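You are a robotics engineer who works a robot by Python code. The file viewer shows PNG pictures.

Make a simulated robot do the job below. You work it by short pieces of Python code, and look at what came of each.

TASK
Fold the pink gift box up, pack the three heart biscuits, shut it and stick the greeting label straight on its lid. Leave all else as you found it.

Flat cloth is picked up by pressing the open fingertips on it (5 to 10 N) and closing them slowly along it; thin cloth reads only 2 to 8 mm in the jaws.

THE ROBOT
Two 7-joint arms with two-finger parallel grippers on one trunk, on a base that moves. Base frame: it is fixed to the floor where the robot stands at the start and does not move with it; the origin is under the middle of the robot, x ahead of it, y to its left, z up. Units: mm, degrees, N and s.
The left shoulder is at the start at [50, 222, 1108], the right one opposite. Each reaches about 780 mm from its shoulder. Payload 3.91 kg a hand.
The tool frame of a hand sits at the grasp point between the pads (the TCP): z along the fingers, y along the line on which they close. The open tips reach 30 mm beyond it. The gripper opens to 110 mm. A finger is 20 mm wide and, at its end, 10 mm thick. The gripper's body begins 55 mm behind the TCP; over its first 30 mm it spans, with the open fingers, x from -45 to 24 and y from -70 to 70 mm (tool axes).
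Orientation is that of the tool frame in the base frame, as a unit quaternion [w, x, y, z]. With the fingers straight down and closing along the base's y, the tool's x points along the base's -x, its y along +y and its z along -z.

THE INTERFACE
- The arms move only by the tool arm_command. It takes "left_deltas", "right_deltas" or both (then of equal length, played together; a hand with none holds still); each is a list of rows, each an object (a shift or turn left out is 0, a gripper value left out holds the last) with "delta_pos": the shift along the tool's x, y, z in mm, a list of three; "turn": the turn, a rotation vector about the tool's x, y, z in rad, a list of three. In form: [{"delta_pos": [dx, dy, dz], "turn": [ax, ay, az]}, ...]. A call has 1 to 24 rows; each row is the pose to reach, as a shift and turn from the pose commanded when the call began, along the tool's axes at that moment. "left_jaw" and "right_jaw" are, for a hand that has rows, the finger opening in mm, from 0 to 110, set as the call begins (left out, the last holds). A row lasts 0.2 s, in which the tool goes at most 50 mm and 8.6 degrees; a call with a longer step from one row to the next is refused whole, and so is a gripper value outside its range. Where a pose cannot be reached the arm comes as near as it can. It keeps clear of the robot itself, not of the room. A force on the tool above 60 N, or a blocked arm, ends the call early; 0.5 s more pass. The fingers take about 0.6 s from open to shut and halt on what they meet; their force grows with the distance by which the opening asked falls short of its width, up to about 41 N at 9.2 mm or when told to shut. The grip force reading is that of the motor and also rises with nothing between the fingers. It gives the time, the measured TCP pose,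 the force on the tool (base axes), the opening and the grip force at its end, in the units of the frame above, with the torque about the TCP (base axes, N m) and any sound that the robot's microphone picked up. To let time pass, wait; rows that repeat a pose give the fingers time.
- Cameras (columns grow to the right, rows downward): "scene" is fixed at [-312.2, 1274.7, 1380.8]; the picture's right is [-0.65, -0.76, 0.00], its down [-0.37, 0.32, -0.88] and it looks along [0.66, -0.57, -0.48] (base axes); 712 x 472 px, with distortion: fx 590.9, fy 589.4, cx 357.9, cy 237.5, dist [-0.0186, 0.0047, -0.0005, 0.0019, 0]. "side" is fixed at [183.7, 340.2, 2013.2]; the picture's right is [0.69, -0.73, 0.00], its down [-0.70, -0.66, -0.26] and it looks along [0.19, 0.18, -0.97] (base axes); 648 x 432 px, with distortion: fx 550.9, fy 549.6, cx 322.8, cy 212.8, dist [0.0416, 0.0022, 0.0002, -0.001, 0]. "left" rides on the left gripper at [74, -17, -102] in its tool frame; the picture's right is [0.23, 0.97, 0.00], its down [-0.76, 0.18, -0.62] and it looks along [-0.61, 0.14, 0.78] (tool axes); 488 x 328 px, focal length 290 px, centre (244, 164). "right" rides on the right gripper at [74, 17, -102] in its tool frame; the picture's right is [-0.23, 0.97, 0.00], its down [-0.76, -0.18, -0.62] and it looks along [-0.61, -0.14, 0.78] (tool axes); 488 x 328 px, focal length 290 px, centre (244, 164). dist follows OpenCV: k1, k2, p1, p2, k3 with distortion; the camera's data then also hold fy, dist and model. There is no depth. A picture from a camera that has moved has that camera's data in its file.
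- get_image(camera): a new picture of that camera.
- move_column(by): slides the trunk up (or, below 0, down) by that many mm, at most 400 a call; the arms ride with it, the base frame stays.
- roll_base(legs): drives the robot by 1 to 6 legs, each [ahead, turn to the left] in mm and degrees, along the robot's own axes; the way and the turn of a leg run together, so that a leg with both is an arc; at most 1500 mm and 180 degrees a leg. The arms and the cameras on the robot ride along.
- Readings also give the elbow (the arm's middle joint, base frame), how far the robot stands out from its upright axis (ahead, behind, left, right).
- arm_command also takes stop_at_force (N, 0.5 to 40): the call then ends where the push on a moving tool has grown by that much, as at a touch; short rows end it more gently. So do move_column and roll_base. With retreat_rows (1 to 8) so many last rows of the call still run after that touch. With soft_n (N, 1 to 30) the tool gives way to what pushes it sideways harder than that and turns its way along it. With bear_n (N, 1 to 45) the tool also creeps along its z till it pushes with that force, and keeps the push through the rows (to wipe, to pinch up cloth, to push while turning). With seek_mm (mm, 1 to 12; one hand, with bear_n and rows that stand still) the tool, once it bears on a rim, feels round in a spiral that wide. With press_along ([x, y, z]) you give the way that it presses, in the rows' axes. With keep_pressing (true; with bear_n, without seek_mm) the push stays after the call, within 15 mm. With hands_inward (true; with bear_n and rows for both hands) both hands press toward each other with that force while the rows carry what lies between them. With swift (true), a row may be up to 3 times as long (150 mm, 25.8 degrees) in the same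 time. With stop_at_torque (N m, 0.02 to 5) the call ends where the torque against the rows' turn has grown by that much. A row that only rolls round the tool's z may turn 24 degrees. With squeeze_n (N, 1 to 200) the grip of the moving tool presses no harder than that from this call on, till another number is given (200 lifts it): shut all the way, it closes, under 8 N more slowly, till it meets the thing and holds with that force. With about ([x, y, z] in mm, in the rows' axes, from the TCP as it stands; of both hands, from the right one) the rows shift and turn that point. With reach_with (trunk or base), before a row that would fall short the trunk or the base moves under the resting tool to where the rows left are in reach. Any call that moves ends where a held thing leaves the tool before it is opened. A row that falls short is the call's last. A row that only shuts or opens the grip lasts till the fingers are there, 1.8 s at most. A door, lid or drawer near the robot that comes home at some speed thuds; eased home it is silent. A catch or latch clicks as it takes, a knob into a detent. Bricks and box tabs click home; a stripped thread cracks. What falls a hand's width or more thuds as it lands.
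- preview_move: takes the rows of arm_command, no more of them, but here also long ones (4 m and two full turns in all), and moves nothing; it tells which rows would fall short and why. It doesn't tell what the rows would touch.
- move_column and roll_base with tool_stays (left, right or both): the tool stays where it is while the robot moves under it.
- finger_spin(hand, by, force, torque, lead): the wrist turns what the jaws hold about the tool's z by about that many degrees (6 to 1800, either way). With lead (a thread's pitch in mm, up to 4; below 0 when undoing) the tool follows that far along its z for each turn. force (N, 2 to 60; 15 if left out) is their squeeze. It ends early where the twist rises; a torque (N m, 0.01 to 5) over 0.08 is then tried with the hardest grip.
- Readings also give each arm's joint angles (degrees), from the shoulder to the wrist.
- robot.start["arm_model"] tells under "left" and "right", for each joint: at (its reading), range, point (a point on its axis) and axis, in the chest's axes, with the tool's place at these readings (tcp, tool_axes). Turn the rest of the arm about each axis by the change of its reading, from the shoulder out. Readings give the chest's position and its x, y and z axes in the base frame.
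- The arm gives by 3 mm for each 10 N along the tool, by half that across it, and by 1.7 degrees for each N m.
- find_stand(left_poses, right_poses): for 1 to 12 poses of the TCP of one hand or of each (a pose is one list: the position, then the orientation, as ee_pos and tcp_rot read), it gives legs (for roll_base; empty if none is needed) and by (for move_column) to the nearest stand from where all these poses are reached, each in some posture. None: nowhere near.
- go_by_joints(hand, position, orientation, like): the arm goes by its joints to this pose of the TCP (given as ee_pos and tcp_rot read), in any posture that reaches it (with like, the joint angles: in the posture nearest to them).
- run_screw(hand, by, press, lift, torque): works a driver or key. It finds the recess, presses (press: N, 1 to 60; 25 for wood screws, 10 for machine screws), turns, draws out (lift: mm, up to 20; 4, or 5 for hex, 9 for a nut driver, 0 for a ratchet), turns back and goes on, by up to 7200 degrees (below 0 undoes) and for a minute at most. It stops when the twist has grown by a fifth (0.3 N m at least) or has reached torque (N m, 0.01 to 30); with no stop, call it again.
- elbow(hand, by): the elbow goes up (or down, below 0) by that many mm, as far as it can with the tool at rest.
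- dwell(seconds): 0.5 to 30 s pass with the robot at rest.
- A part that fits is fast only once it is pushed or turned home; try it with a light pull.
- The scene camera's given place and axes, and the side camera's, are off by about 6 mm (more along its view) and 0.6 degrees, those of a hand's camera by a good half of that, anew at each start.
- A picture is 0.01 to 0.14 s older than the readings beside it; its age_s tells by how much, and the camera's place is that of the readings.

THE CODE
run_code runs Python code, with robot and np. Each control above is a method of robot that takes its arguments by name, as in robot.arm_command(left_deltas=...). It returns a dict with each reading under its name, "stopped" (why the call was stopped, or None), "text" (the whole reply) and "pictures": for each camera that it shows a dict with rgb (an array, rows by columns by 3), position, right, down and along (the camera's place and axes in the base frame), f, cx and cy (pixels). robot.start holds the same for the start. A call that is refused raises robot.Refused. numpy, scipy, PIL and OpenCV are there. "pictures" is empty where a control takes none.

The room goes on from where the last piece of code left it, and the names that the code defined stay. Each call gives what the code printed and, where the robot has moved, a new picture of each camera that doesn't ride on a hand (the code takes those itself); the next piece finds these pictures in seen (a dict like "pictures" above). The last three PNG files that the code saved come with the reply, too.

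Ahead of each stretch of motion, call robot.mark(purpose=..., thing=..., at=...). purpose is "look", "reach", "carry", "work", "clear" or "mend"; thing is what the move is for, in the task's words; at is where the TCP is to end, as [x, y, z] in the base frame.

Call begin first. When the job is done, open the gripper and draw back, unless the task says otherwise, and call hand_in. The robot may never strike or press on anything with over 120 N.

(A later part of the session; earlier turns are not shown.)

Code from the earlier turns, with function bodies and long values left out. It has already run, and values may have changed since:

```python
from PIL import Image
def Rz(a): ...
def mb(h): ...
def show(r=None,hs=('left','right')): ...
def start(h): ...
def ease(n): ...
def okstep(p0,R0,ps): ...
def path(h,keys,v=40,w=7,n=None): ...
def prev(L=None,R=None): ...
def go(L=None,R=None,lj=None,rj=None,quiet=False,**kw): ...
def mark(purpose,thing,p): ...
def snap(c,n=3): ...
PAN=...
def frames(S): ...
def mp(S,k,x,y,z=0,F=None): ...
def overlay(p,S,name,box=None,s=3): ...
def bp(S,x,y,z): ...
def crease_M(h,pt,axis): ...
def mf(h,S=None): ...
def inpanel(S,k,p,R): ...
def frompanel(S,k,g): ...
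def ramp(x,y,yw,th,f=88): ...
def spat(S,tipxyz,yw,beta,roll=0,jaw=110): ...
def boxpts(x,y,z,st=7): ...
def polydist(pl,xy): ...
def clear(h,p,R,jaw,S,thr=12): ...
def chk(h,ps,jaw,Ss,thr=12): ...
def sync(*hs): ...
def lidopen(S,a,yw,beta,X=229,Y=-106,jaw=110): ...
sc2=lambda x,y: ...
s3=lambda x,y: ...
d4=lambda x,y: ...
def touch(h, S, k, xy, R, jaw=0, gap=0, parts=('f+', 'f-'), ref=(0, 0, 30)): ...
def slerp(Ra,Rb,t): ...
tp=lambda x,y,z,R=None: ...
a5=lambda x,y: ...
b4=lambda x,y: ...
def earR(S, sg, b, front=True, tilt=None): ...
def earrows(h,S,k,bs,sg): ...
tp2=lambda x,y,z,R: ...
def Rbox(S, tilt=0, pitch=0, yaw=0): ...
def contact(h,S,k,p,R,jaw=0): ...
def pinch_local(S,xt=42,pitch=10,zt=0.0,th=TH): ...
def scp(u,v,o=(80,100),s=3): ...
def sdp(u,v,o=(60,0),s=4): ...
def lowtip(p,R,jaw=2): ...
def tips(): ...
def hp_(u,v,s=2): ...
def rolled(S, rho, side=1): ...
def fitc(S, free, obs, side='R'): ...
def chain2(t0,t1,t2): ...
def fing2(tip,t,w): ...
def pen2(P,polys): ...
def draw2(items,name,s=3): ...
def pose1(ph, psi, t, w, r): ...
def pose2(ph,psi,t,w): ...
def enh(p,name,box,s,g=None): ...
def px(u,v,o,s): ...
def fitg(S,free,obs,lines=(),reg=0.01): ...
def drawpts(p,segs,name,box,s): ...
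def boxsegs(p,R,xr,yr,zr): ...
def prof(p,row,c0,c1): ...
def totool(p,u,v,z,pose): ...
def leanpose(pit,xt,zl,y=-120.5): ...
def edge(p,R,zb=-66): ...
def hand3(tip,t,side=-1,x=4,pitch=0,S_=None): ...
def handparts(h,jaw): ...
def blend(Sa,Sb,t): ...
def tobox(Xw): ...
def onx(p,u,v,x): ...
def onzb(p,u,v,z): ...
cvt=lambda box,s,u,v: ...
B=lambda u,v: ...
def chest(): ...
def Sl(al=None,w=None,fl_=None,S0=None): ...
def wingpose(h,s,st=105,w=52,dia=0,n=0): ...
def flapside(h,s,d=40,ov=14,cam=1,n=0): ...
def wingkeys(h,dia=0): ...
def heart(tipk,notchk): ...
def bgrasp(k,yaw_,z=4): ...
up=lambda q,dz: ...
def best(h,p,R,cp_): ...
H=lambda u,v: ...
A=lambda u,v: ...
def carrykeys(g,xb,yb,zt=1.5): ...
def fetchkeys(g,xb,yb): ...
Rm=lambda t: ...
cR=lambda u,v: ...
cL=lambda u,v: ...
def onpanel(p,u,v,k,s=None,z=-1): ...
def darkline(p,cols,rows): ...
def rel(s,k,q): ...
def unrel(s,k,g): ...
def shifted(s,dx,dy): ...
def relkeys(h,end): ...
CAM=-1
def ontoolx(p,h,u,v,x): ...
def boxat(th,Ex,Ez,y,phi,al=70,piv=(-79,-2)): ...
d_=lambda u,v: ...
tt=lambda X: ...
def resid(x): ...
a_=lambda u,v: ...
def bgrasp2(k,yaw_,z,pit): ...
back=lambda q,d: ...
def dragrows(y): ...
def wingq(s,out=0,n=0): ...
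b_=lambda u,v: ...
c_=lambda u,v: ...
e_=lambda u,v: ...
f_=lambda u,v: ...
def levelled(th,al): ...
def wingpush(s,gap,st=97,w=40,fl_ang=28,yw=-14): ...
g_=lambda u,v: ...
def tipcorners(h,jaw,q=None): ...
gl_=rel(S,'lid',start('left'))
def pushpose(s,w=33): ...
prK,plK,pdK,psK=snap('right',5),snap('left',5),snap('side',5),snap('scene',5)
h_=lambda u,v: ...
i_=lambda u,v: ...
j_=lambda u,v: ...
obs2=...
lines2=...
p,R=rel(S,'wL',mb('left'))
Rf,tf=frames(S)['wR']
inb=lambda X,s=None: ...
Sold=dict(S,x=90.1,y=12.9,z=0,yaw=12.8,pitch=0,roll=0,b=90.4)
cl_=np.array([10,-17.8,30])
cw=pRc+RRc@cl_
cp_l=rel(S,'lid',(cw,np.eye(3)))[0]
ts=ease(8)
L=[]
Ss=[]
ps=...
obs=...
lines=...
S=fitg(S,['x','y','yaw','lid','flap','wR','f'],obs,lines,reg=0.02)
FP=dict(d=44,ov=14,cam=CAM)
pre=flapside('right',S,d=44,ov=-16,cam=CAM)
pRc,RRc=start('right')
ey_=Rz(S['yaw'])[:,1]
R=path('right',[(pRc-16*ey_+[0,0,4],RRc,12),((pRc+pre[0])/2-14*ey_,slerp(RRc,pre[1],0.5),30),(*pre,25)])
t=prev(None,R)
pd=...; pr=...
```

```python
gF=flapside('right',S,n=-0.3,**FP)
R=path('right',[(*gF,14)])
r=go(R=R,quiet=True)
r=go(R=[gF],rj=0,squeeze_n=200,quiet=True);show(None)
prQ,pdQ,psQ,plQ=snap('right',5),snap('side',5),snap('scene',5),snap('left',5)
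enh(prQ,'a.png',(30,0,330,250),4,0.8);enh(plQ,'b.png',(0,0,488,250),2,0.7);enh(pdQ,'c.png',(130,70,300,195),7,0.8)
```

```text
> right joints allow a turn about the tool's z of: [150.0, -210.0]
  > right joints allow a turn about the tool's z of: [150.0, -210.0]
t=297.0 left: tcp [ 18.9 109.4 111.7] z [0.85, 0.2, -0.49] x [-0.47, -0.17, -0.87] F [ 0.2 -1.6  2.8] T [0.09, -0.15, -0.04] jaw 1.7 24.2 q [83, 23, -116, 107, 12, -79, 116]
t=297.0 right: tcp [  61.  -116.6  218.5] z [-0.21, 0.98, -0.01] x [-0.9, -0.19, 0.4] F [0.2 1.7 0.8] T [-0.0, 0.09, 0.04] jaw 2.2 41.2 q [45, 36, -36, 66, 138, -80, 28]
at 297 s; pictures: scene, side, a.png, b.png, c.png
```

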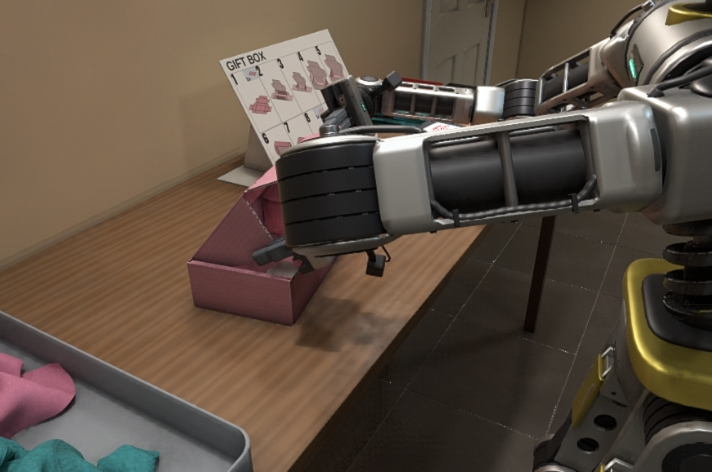

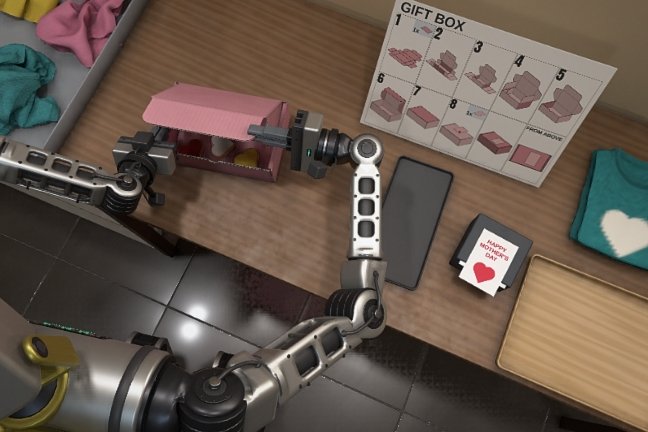

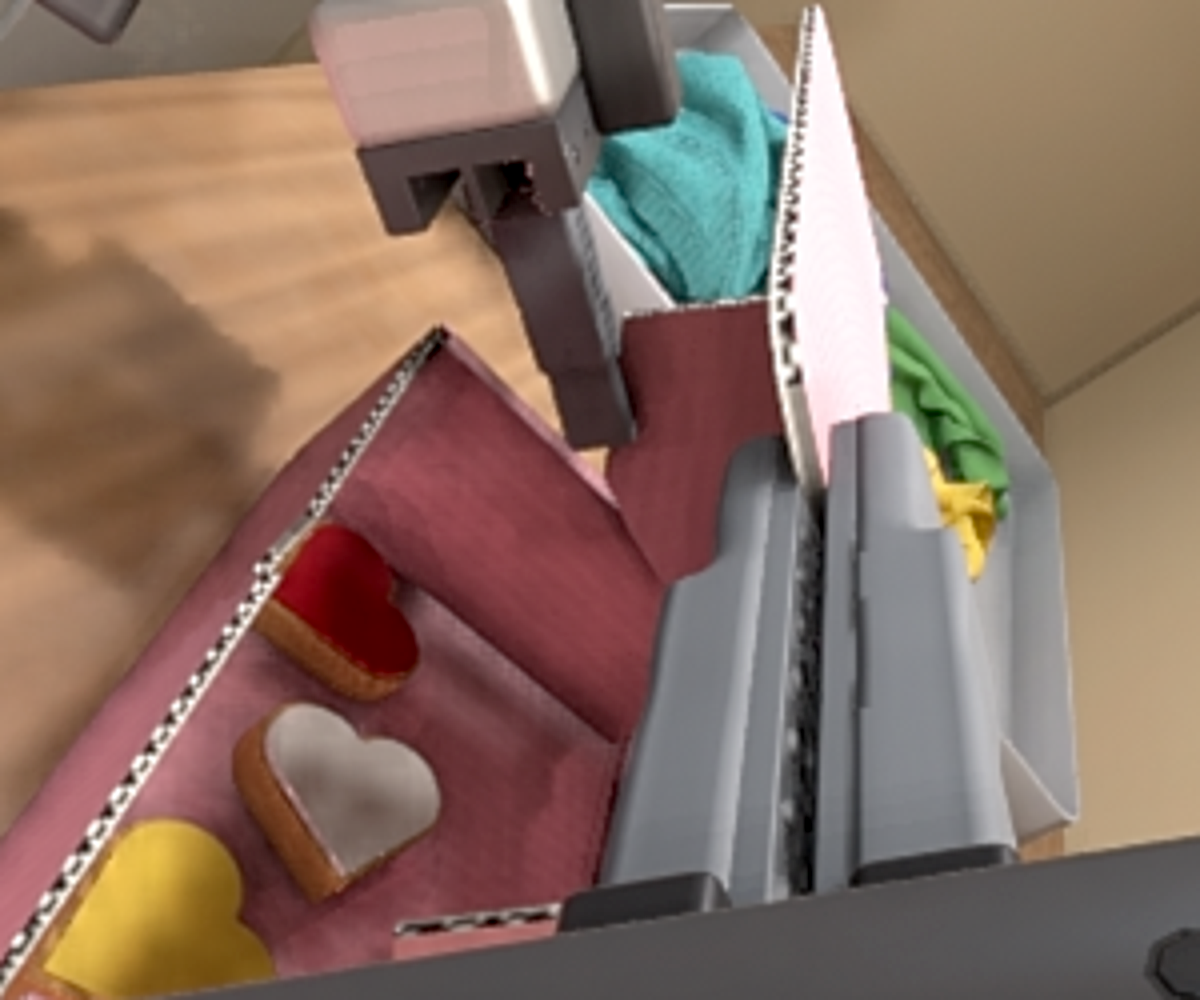

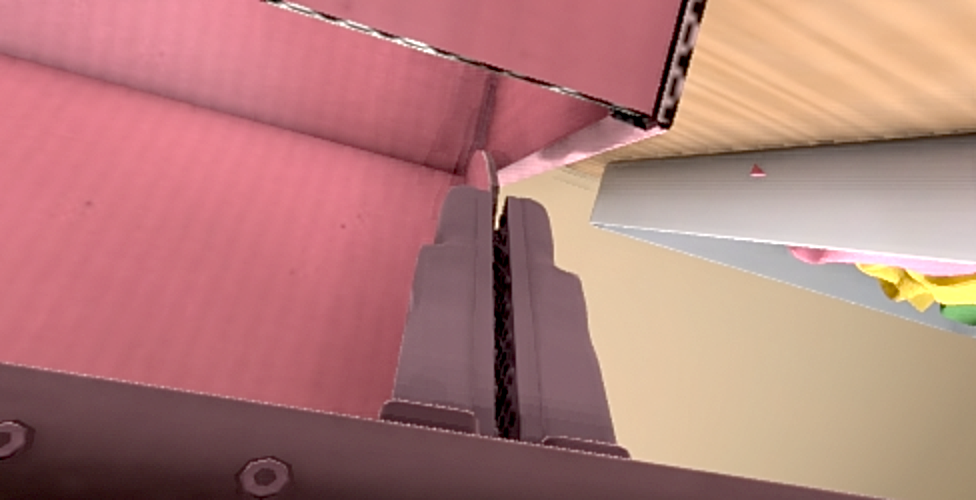

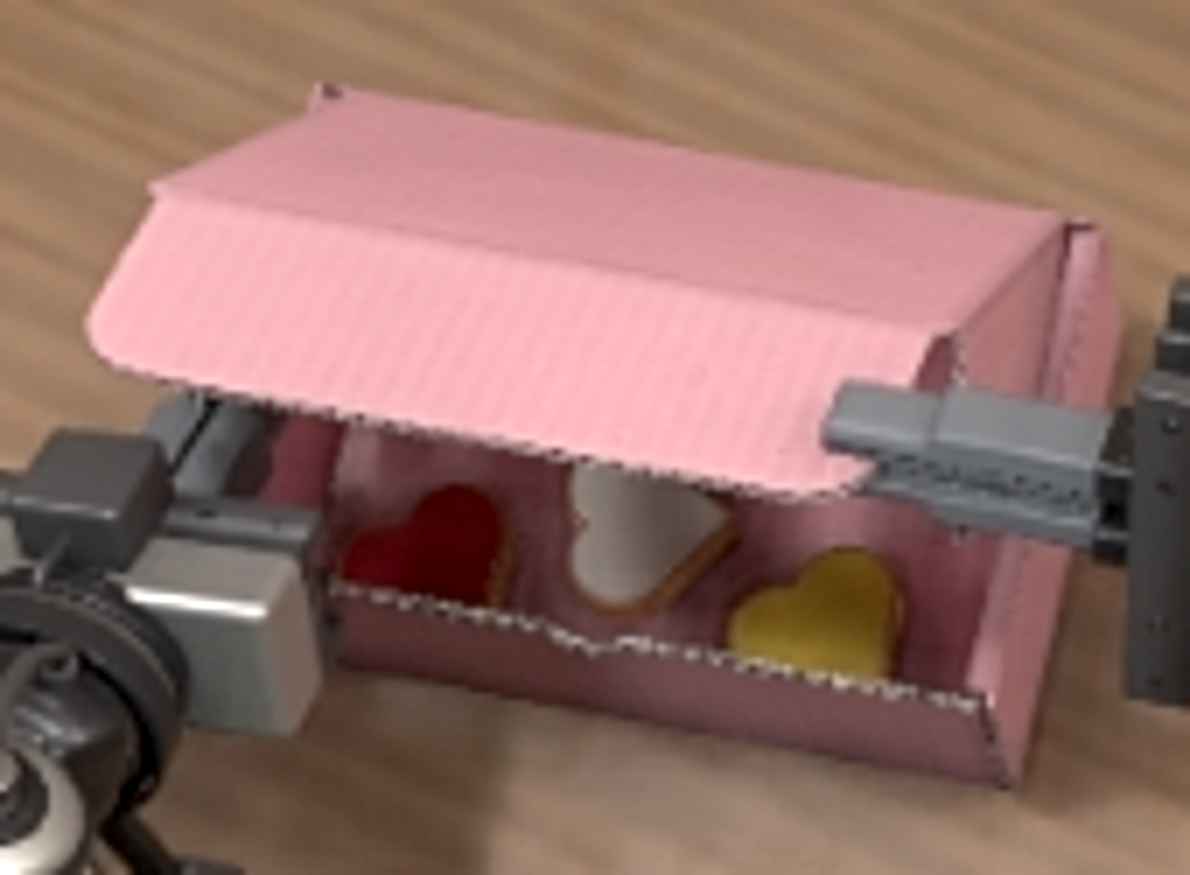

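```python
k_=lambda u,v:cvt((30,0),4,u,v);m_=lambda u,v:cvt((130,70),7,u,v)
obs=[(prQ,'wR',(280.5,-181.5,-1),k_(397,929)),(prQ,'wL',(280.5,181.5,0),k_(622,316)),(prQ,'oL',(-80.3,202.5,-1),k_(443,327)),(prQ,'base',(78,115,0),k_(615,742)),
(pdQ,'lid',(312,112,-2),m_(148,186)),(pdQ,'lid',(312,-112,-2),m_(950,334)),(pdQ,'oR',(-80.3,-122,-2),m_(1015,788)),(pdQ,'oL',(80.3,202.5,-2),m_(316,86)),(pdQ,'oR',(80.3,-202.5,-2),m_(1103,228)),(plQ,'oL',(-80.3,202.5,-2),d_(668,130))]
lines=[(pdQ,'flap',(384,-90,-1),(384,90,-1),m_(500,442)),(prQ,'f',(-157,-121,-1),(-157,121,-1),k_(100,830)),(prQ,'f',(-157,-121,-1),(-157,121,-1),k_(380,412)),(pdQ,'f',(-157,-121,-1),(-157,121,-1),m_(850,680)),(plQ,'f',(-157,-121,-1),(-157,121,-1),d_(400,42)),(plQ,'b',(157.5,-121,0),(157.5,121,0),d_(200,106)),(pdQ,'lid',(157.5,-112,-2),(157.5,112,-2),m_(700,150)),(prQ,'flap',(384,-90,-1),(384,90,-1),k_(790,215))]
S=fitg(S,['x','y','yaw','lid','flap','wR','wL','f','b'],obs,lines,reg=0.02);print('alpha',180-S['b']-S['lid'])
p,R=rel(S,'flap',mb('right'));print('right tip in flap',p+30*R[:,2],np.round(R,3).tolist())
print('yellow tip',onzb(prQ,*k_(42,970),10.5),'red tip',onzb(prQ,*k_(262,612),6))
RT_=Rbox(S,0,10,0);CT=np.array([10,0,30.])
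def lidtouch(s,gap,st=85,y=40,R=None):
    R=RT_ if R is None else R;Rf,tf=frames(s)['lid'];return Rf@np.array([157.5+st,y,-2.3-gap])+tf-R@CT,R
p0,R0=start('left');ey_=Rz(S['yaw'])[:,1];pre=lidtouch(S,10)
ks=[(p0-24*R0[:,2]+5*ey_,R0,18),(*tp2(-38,172,120,slerp(R0,RT_,0.25)),40),(*tp2(12,176,165,slerp(R0,RT_,0.8)),40),(*tp2(48,120,170,RT_),40),(*lidtouch(S,22,y=50),35),(*pre,14)]
L=[(p0,R0)]+path('left',ks);print(len(L));chk('left',L,24,dict(S,wL=86),9);t=prev(L,None)
```

```text
{'x': 91.9, 'y': 14.5, 'yaw': 13.0, 'lid': 40.7, 'flap': 27.1, 'wR': 86.9, 'wL': 97.1, 'f': 89.7, 'b': 88.2} res [0.2 0.2 4.8 1.4 0.8 1.2 1.5 0.5 1.7 8.4] [-0.3  0.   1.1  0.3 -2.2 -1.1  0.4  0.1]
alpha 51.02833269460444
right tip in flap [359.9 -90.8  -2.4] [[1.0, 0.003, -0.021], [0.021, -0.001, 1.0], [0.003, -1.0, -0.001]]
yellow tip [-59.5 -76.5  10.5] red tip [-59.8  48.6   6. ]
15
left 0 [('f+', 'wL', 4), ('f+', 'oL', 7), ('f+', 'sL', 7), ('f+', 'iL', 8)]
left 1 [('f+', 'wL', 7)]
left 3 [('f-', 'wL', 9)]
PREVIEW 15 0 every row is in reach
at 297 s; pictures: scene, side
```

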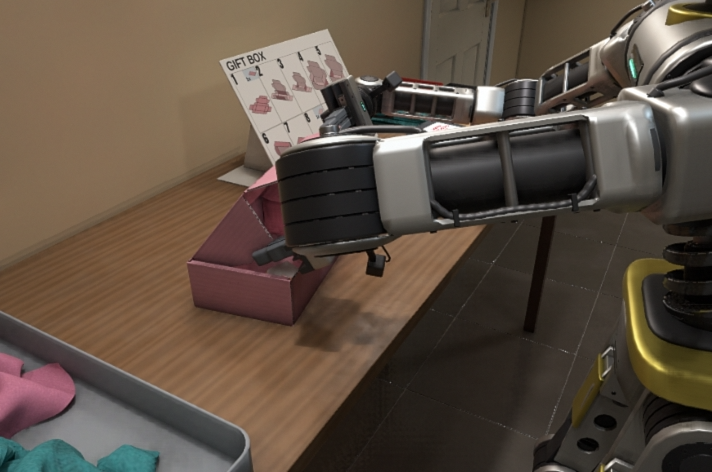

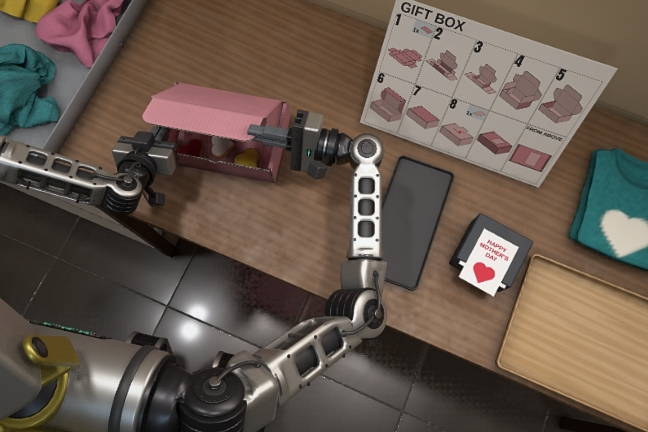

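```python
mark('reach','lid of the gift box',L[-1][0])
r=go(L=L,lj=24,squeeze_n=200,quiet=True);show(r)
prQ,pdQ,psQ,plQ=snap('right',5),snap('side',5),snap('scene',5),snap('left',5)
overlay(prQ,S,'a.png',(30,0,330,250),4);overlay(psQ,S,'b.png',(180,130,360,335),5);overlay(plQ,S,'c.png',None,2)
```

```text
> left joints allow a turn about the tool's z of: [210.0, -130.0]
  > left joints allow a turn about the tool's z of: [210.0, -130.0]
t=301.3 left: tcp [121.7  62.6 183.2] z [0.17, 0.03, -0.99] x [-0.96, -0.22, -0.17] F [0.1 0.1 0.3] T [0.0, 0.01, 0.0] jaw 23.9 0.0 q [92, -5, -100, 35, 93, -79, 43]
t=301.3 right: tcp [  61.7 -116.1  217.6] z [-0.2, 0.98, 0.0] x [-0.9, -0.19, 0.4] F [ 1.  -0.4  0.8] T [0.06, 0.06, -0.04] jaw 2.2 40.8 q [45, 36, -35, 66, 138, -80, 28]
at 301 s; pictures: scene, side, a.png, b.png, c.png
```

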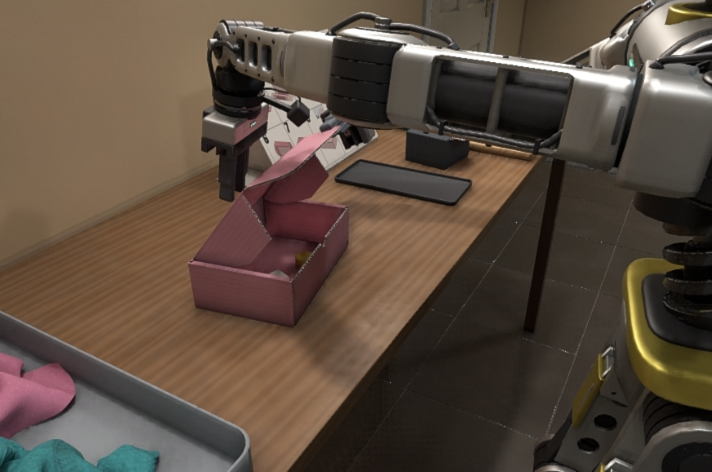

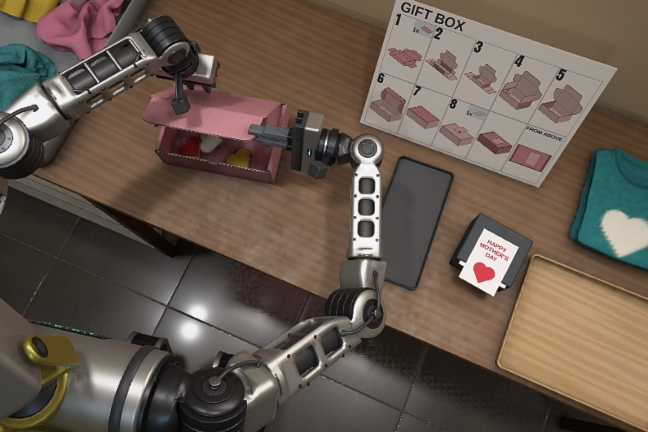

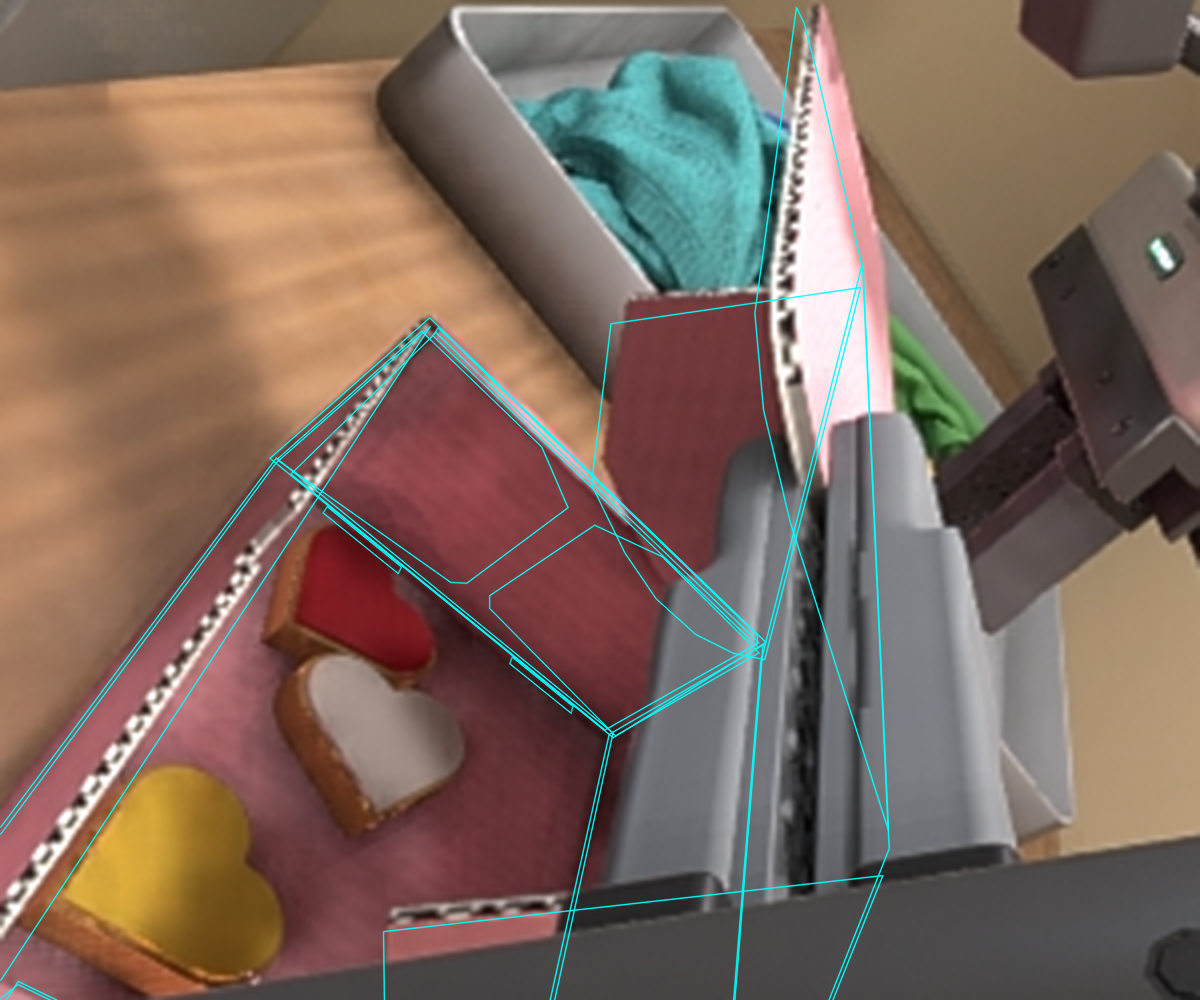

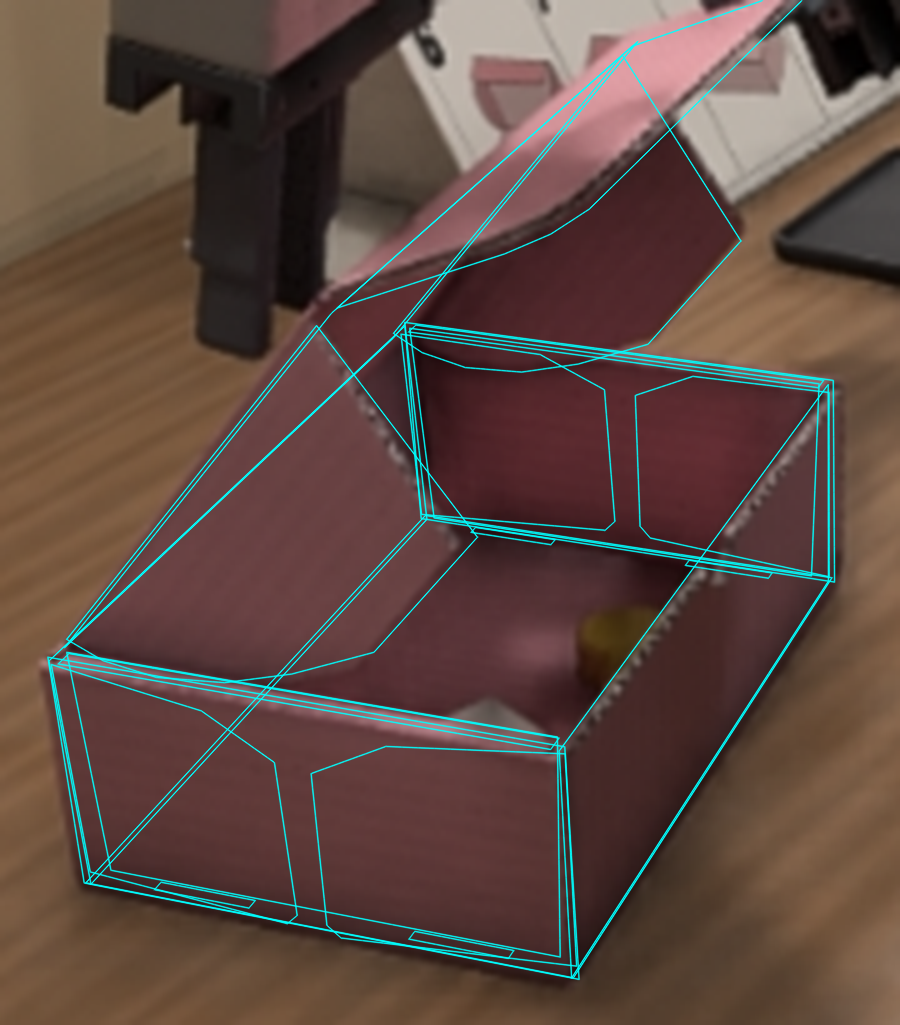

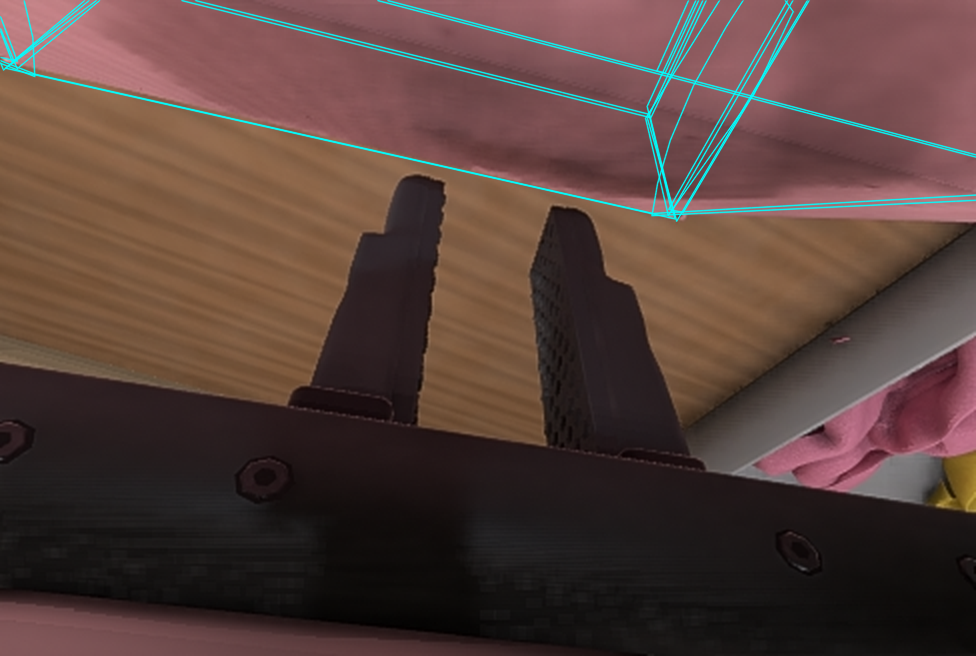

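```python
enh(prQ,'a.png',(75,110,175,225),10,0.7);enh(pdQ,'b.png',(140,110,290,195),8,0.7)
obs=[(prQ,'wR',(280.5,-181.5,-1),k_(392,914)),(prQ,'wL',(280.5,181.5,0),k_(627,298)),(prQ,'wL',(225,181.5,0),k_(601,462)),(prQ,'oL',(-80.3,202.5,-1),k_(430,319)),
(psQ,'lid',(312,112,-1),i_(322,297)),(psQ,'oL',(80.3,202.5,-2),i_(41,662)),(psQ,'oL',(80.3,122,-2),i_(83,888)),(psQ,'oL',(-80.3,122,-2),i_(572,983)),(psQ,'oL',(-80.3,202.5,-2),i_(560,760)),(psQ,'oR',(-80.3,-202.5,-1),i_(840,386)),(psQ,'wR',(280.5,-181.5,0),i_(745,226)),(psQ,'wL',(280.5,181.5,-1),i_(456,546))]
lines=[(prQ,'f',(-157,-121,-1),(-157,121,-1),k_(100,787)),(prQ,'f',(-157,-121,-1),(-157,121,-1),k_(370,402)),(prQ,'flap',(384,-90,-1),(384,90,-1),k_(793,215)),(plQ,'lid',(157.5,-112,-2),(157.5,112,-2),d_(300,133)),(plQ,'lid',(312,-112,-2),(312,112,-2),d_(600,87)),(plQ,'lid',(157.5,112,-2),(312,112,-2),d_(900,221))]
S=fitg(S,['x','y','yaw','lid','flap','wR','wL','f','b'],obs,lines,reg=0.02);print('alpha',180-S['b']-S['lid'])
p,R=rel(S,'flap',mb('right'));print('right tip in flap',p+30*R[:,2],np.round(R,3).tolist())
for nm,uv in(('red tip',(292,622)),('red notch',(398,607)),('red apex',(432,660)),('red side',(345,528)),('yel tip',(58,897)),('yel notch',(247,858)),('white tip',(370,812))): print(nm,onzb(prQ,*k_(*uv),11))
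```

```text
{'x': 90.2, 'y': 15.5, 'yaw': 12.5, 'lid': 38.6, 'flap': 27.6, 'wR': 86.5, 'wL': 88.7, 'f': 89.5, 'b': 89.0} res [1.7 1.5 1.4 2.  1.4 0.6 0.7 0.9 1.6 1.2 1.5 0.9] [-0.1  0.2 -0.   0.3 -1.8  0.6]
alpha 52.39878255221779
right tip in flap [357.6 -92.4   0.6] [[1.0, 0.018, -0.011], [0.011, -0.005, 1.0], [0.018, -1.0, -0.005]]
red tip [-49.8  50.5  11. ]
red notch [-23.9  85.9  11. ]
red apex [-6.  75.6 11. ]
red side [-51.  100.3  11. ]
yel tip [-61.3 -60.   11. ]
yel notch [-29.5 -26.7  11. ]
white tip [-4.8  7.7 11. ]
at 301 s; pictures: a.png, b.png
```

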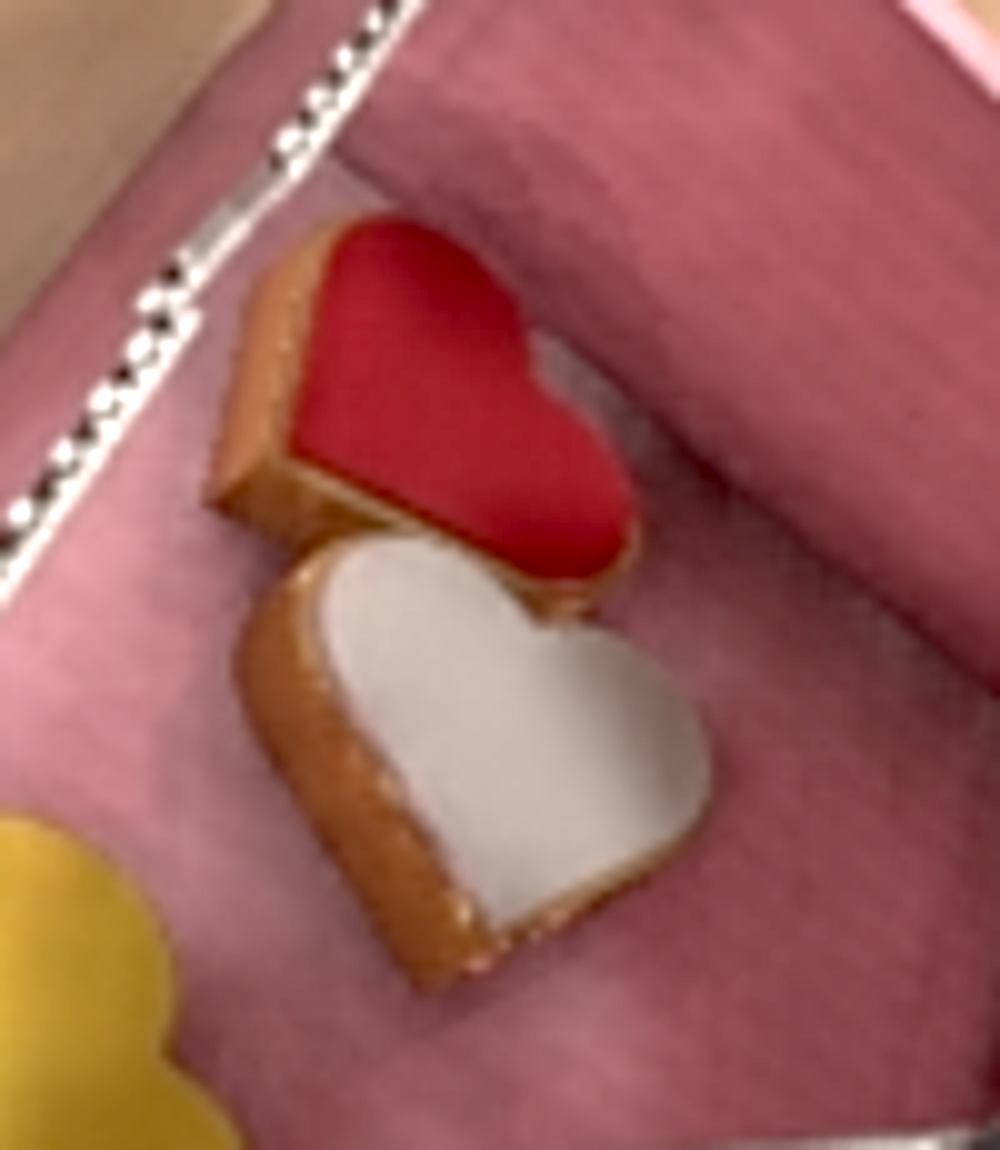

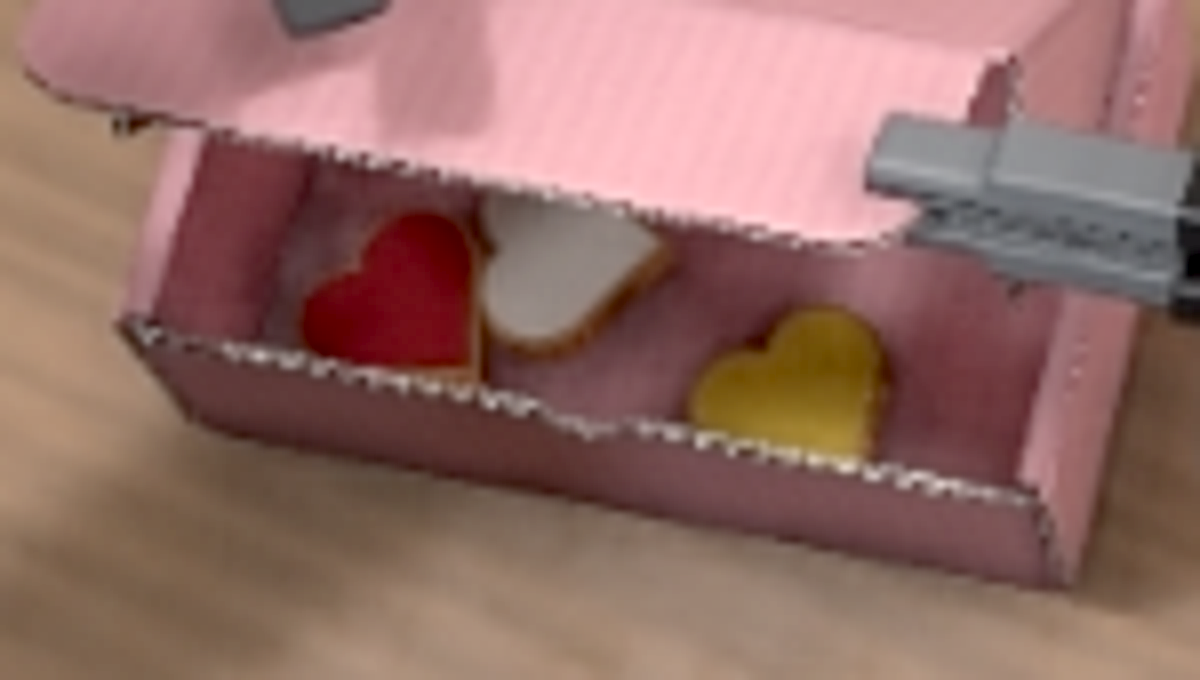

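```python
Rf,tf=frames(S)['lid'];pm,Rm_=mb('left');print('corner in lid',Rf.T@(pm+Rm_@CT-tf))
L=[lidtouch(S,g) for g in(6,3,1,-1,-3,-5)]
mark('work','lid of the gift box',L[3][0])
r=go(L=L,stop_at_force=2.5)
pm,Rm_=mb('left');print('corner in lid',Rf.T@(pm+Rm_@CT-tf))
ps=snap('scene');overlay(ps,S,'a.png',(180,130,360,335),5)
```

```text
corner in lid [243.4  38.9 -11.3]
STOPPED: stopped in row 6 (left hand): the force on the tool changed by as much as was asked; the commanded pose now lies on the row's line, as far along as the tool got
  > left joints allow a turn about the tool's z of: [210.0, -120.0]
  > stopped in row 6 (left hand): the force on the tool changed by as much as was asked; the commanded pose now lies on the row's line, as far along as the tool got
t=303.1 left: tcp [112.7  61.9 178.2] z [0.17, 0.03, -0.99] x [-0.96, -0.22, -0.17] F [-0.2 -1.2  0. ] T [-0.01, -0.01, 0.03] jaw 23.9 0.0 q [93, -3, -102, 41, 94, -77, 46]
t=303.1 right: tcp [  61.2 -116.1  217.6] z [-0.21, 0.98, 0.0] x [-0.89, -0.2, 0.4] F [ 0.4 -0.5  0.2] T [0.05, 0.05, 0.07] jaw 2.2 40.8 q [44, 36, -35, 65, 138, -81, 27]
corner in lid [244.9  40.2  -1.3]
at 303 s; pictures: scene, side, a.png
```

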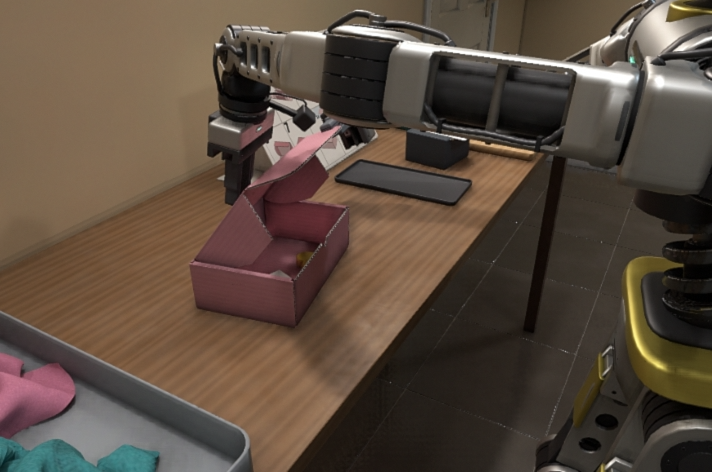

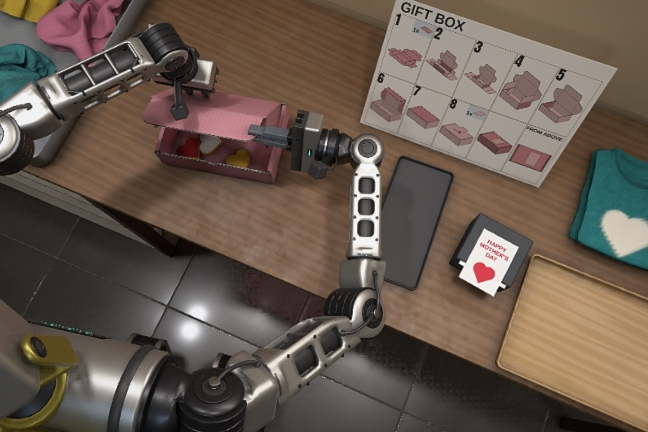

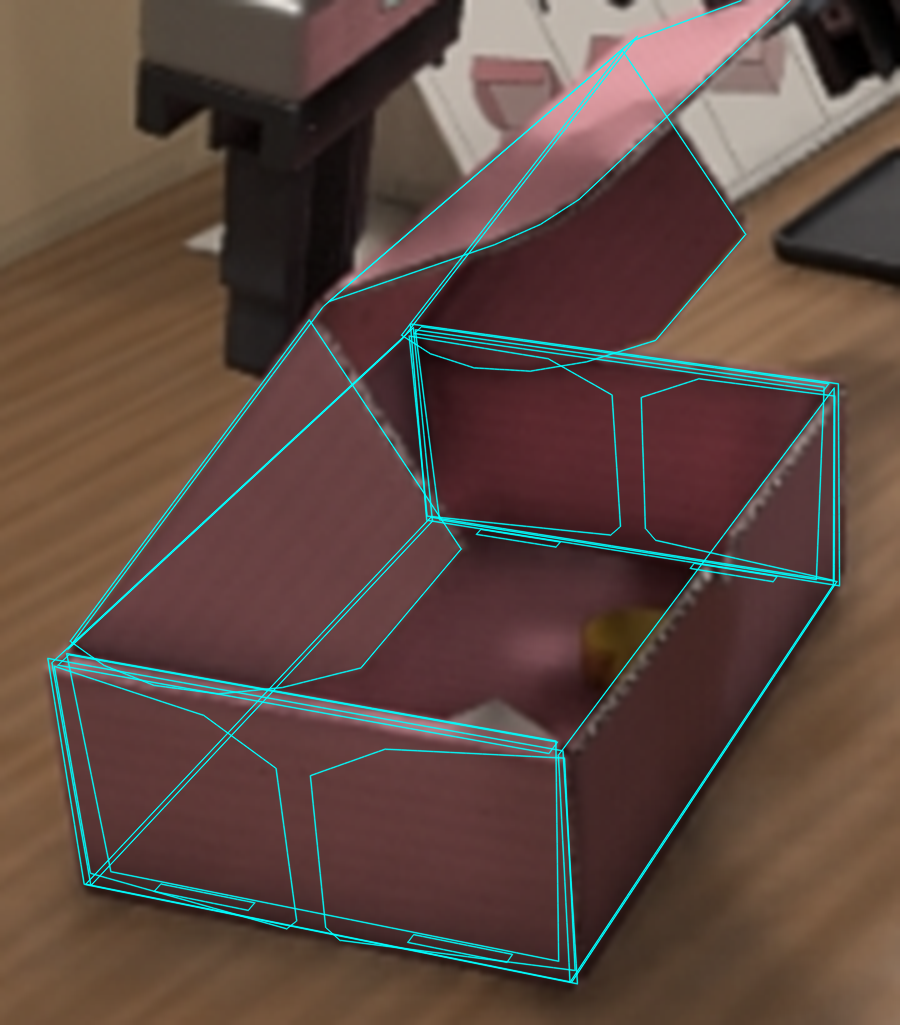

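```python
sync('left','right');S=shifted(S,-1.5,0);S['lid']-=0.5
gr_=rel(S,'flap',start('right'));gl_=rel(S,'lid',start('left'));f0=S['flap']
ts=ease(8);Ss=[dict(S,flap=f0+(70-f0)*t) for t in ts]
R=[unrel(s,'flap',gr_) for s in Ss];L=[unrel(S,'lid',(gl_[0]+[0,0,1.5*min(1,2*t)],gl_[1])) for t in ts];t=prev(L,R)
if 'every row is in reach' in t:
    mark('work','front flap of the lid',R[-1][0])
    r=go(L=L,R=R,stop_at_force=12);S=Ss[-1]
    ps=snap('scene');overlay(ps,S,'a.png',(180,130,360,335),5);pr=snap('right');overlay(pr,S,'b.png',(30,0,330,250),4)
```

```text
PREVIEW 8 8 every row is in reach
  > left joints allow a turn about the tool's z of: [220.0, -120.0]
  > right joints allow a turn about the tool's z of: [200.0, -160.0]
t=305.1 left: tcp [112.3  61.7 178. ] z [0.17, 0.03, -0.99] x [-0.96, -0.22, -0.17] F [1.5 0.5 0.9] T [-0.03, -0.06, -0.02] jaw 23.9 0.2 q [93, -2, -102, 42, 94, -77, 47]
t=305.1 right: tcp [  60.8 -117.8  185. ] z [-0.22, 0.98, 0.0] x [-0.93, -0.21, -0.31] F [-1.6 -0.1  0.2] T [-0.05, 0.23, 0.24] jaw 2.2 41.2 q [41, 30, -28, 60, 130, -86, -17]
at 305 s; pictures: scene, side, a.png, b.png
```

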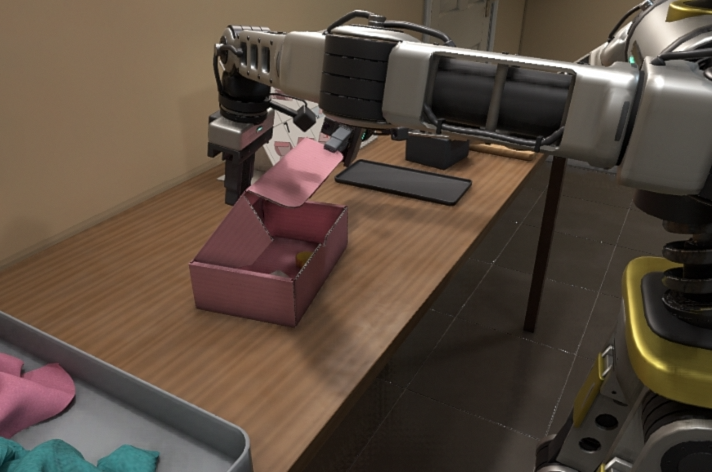

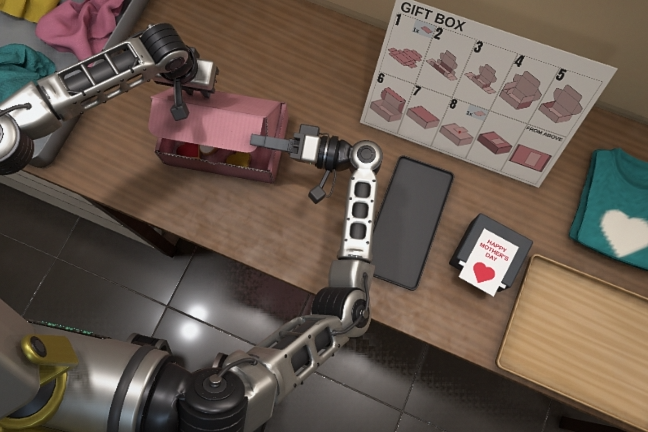

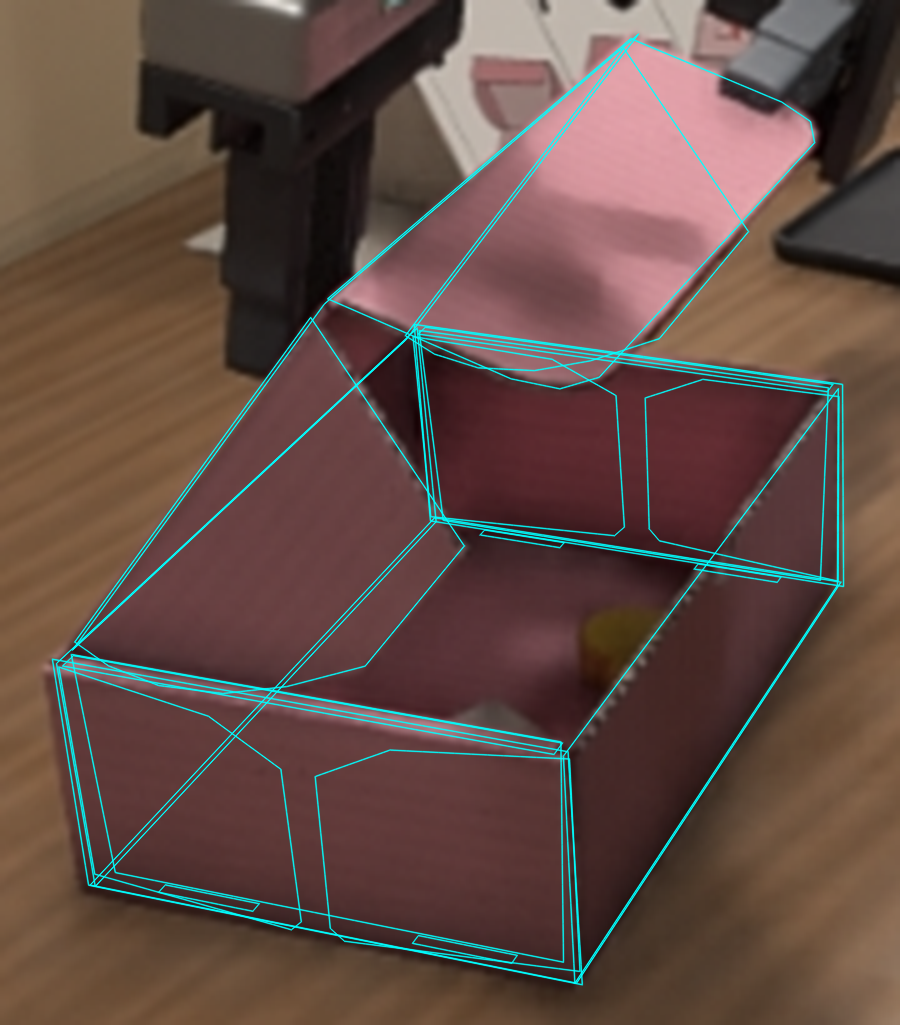

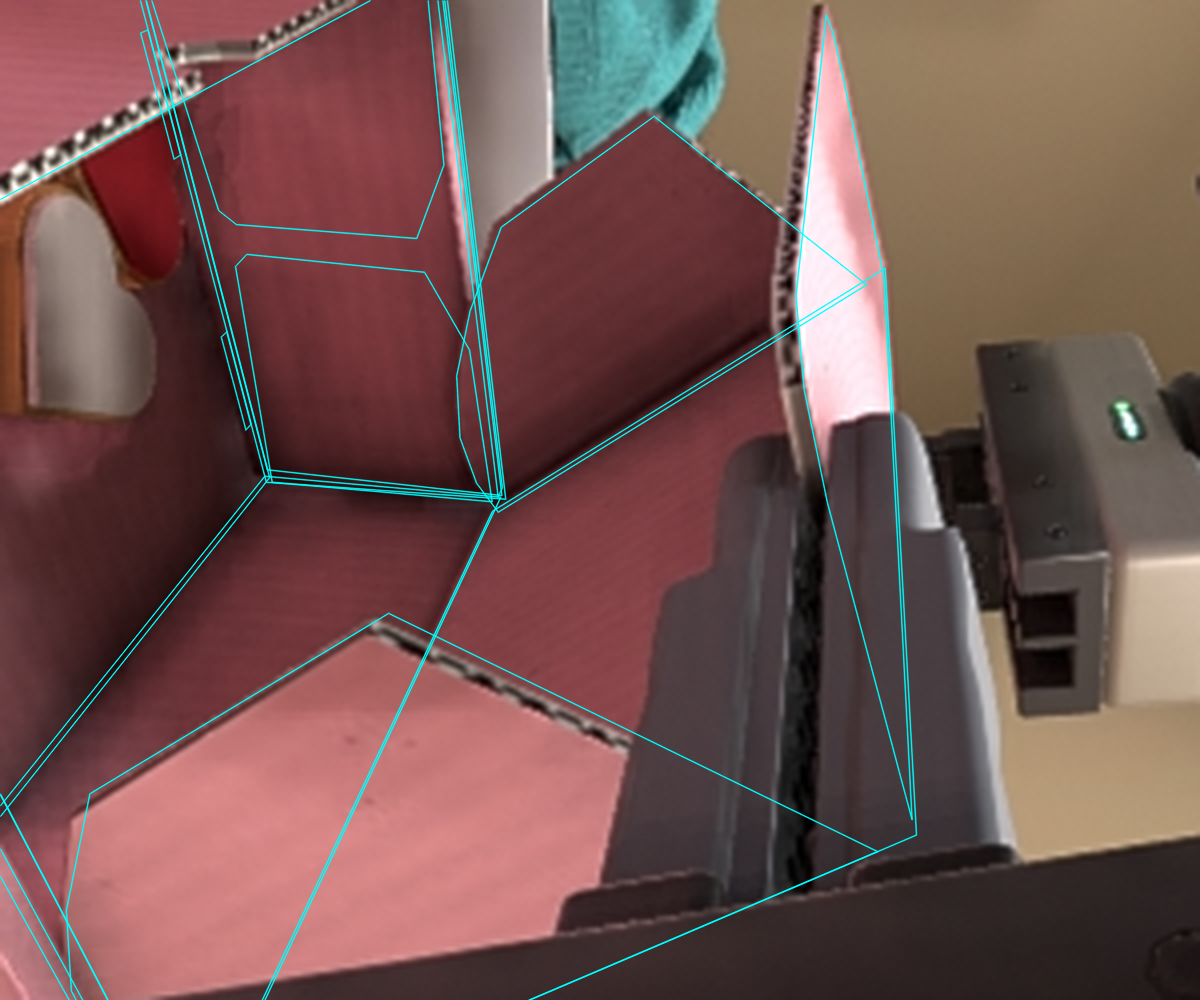

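```python
import inspect
ps_=snap('scene');pd_=snap('side');pl_=snap('left');pr_=snap('right')
show();tips()
a=overlay(ps_,S,None,None,2);Image.fromarray(a).save('a.png')
im=np.hstack([overlay(pl_,S,None,None,2),overlay(pr_,S,None,None,2)]);Image.fromarray(im).save('b.png')
a=overlay(pd_,S,None,None,2);Image.fromarray(a).save('c.png')
print(PAN['lid'],PAN['flap'],PAN['wL'],PAN['f'],PAN['b'])
```

```text
t=305.1 left: tcp [112.3  61.7 178. ] z [0.17, 0.03, -0.99] x [-0.96, -0.22, -0.17] F [1.5 0.5 0.9] T [-0.03, -0.06, -0.02] jaw 23.9 0.2 q [93, -2, -102, 42, 94, -77, 47]
t=305.1 right: tcp [  60.8 -117.8  185. ] z [-0.22, 0.98, 0.0] x [-0.93, -0.21, -0.31] F [-1.6 -0.1  0.2] T [-0.05, 0.23, 0.24] jaw 2.2 41.2 q [41, 30, -28, 60, 130, -86, -17]
left tip [ 38.2  40.2 148.4]
right tip [-56.1 -93.8 185. ]
('b', (157.5, 0), (0, -1), [(157.5, 112), (312, 112), (312, -112), (157.5, -112)]) ('lid', (312, 0), (0, -1), [(312, 108), (366, 108), (378, 103), (384, 90), (384, -90), (378, -103), (366, -108), (312, -108)]) ('lid', (0, 112), (1, 0), [(159.5, 112), (161, 124), (168, 139), (182, 155), (200, 168), (225, 181.5), (280.5, 181.5), (305, 112)]) ('base', (-79, 0), (0, 1), [(-79, 121), (-157, 121), (-157, -121), (-79, -121)]) ('base', (79, 0), (0, -1), [(79, 121), (157.5, 121), (157.5, -121), (79, -121)])
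at 305 s; pictures: a.png, b.png, c.png
```

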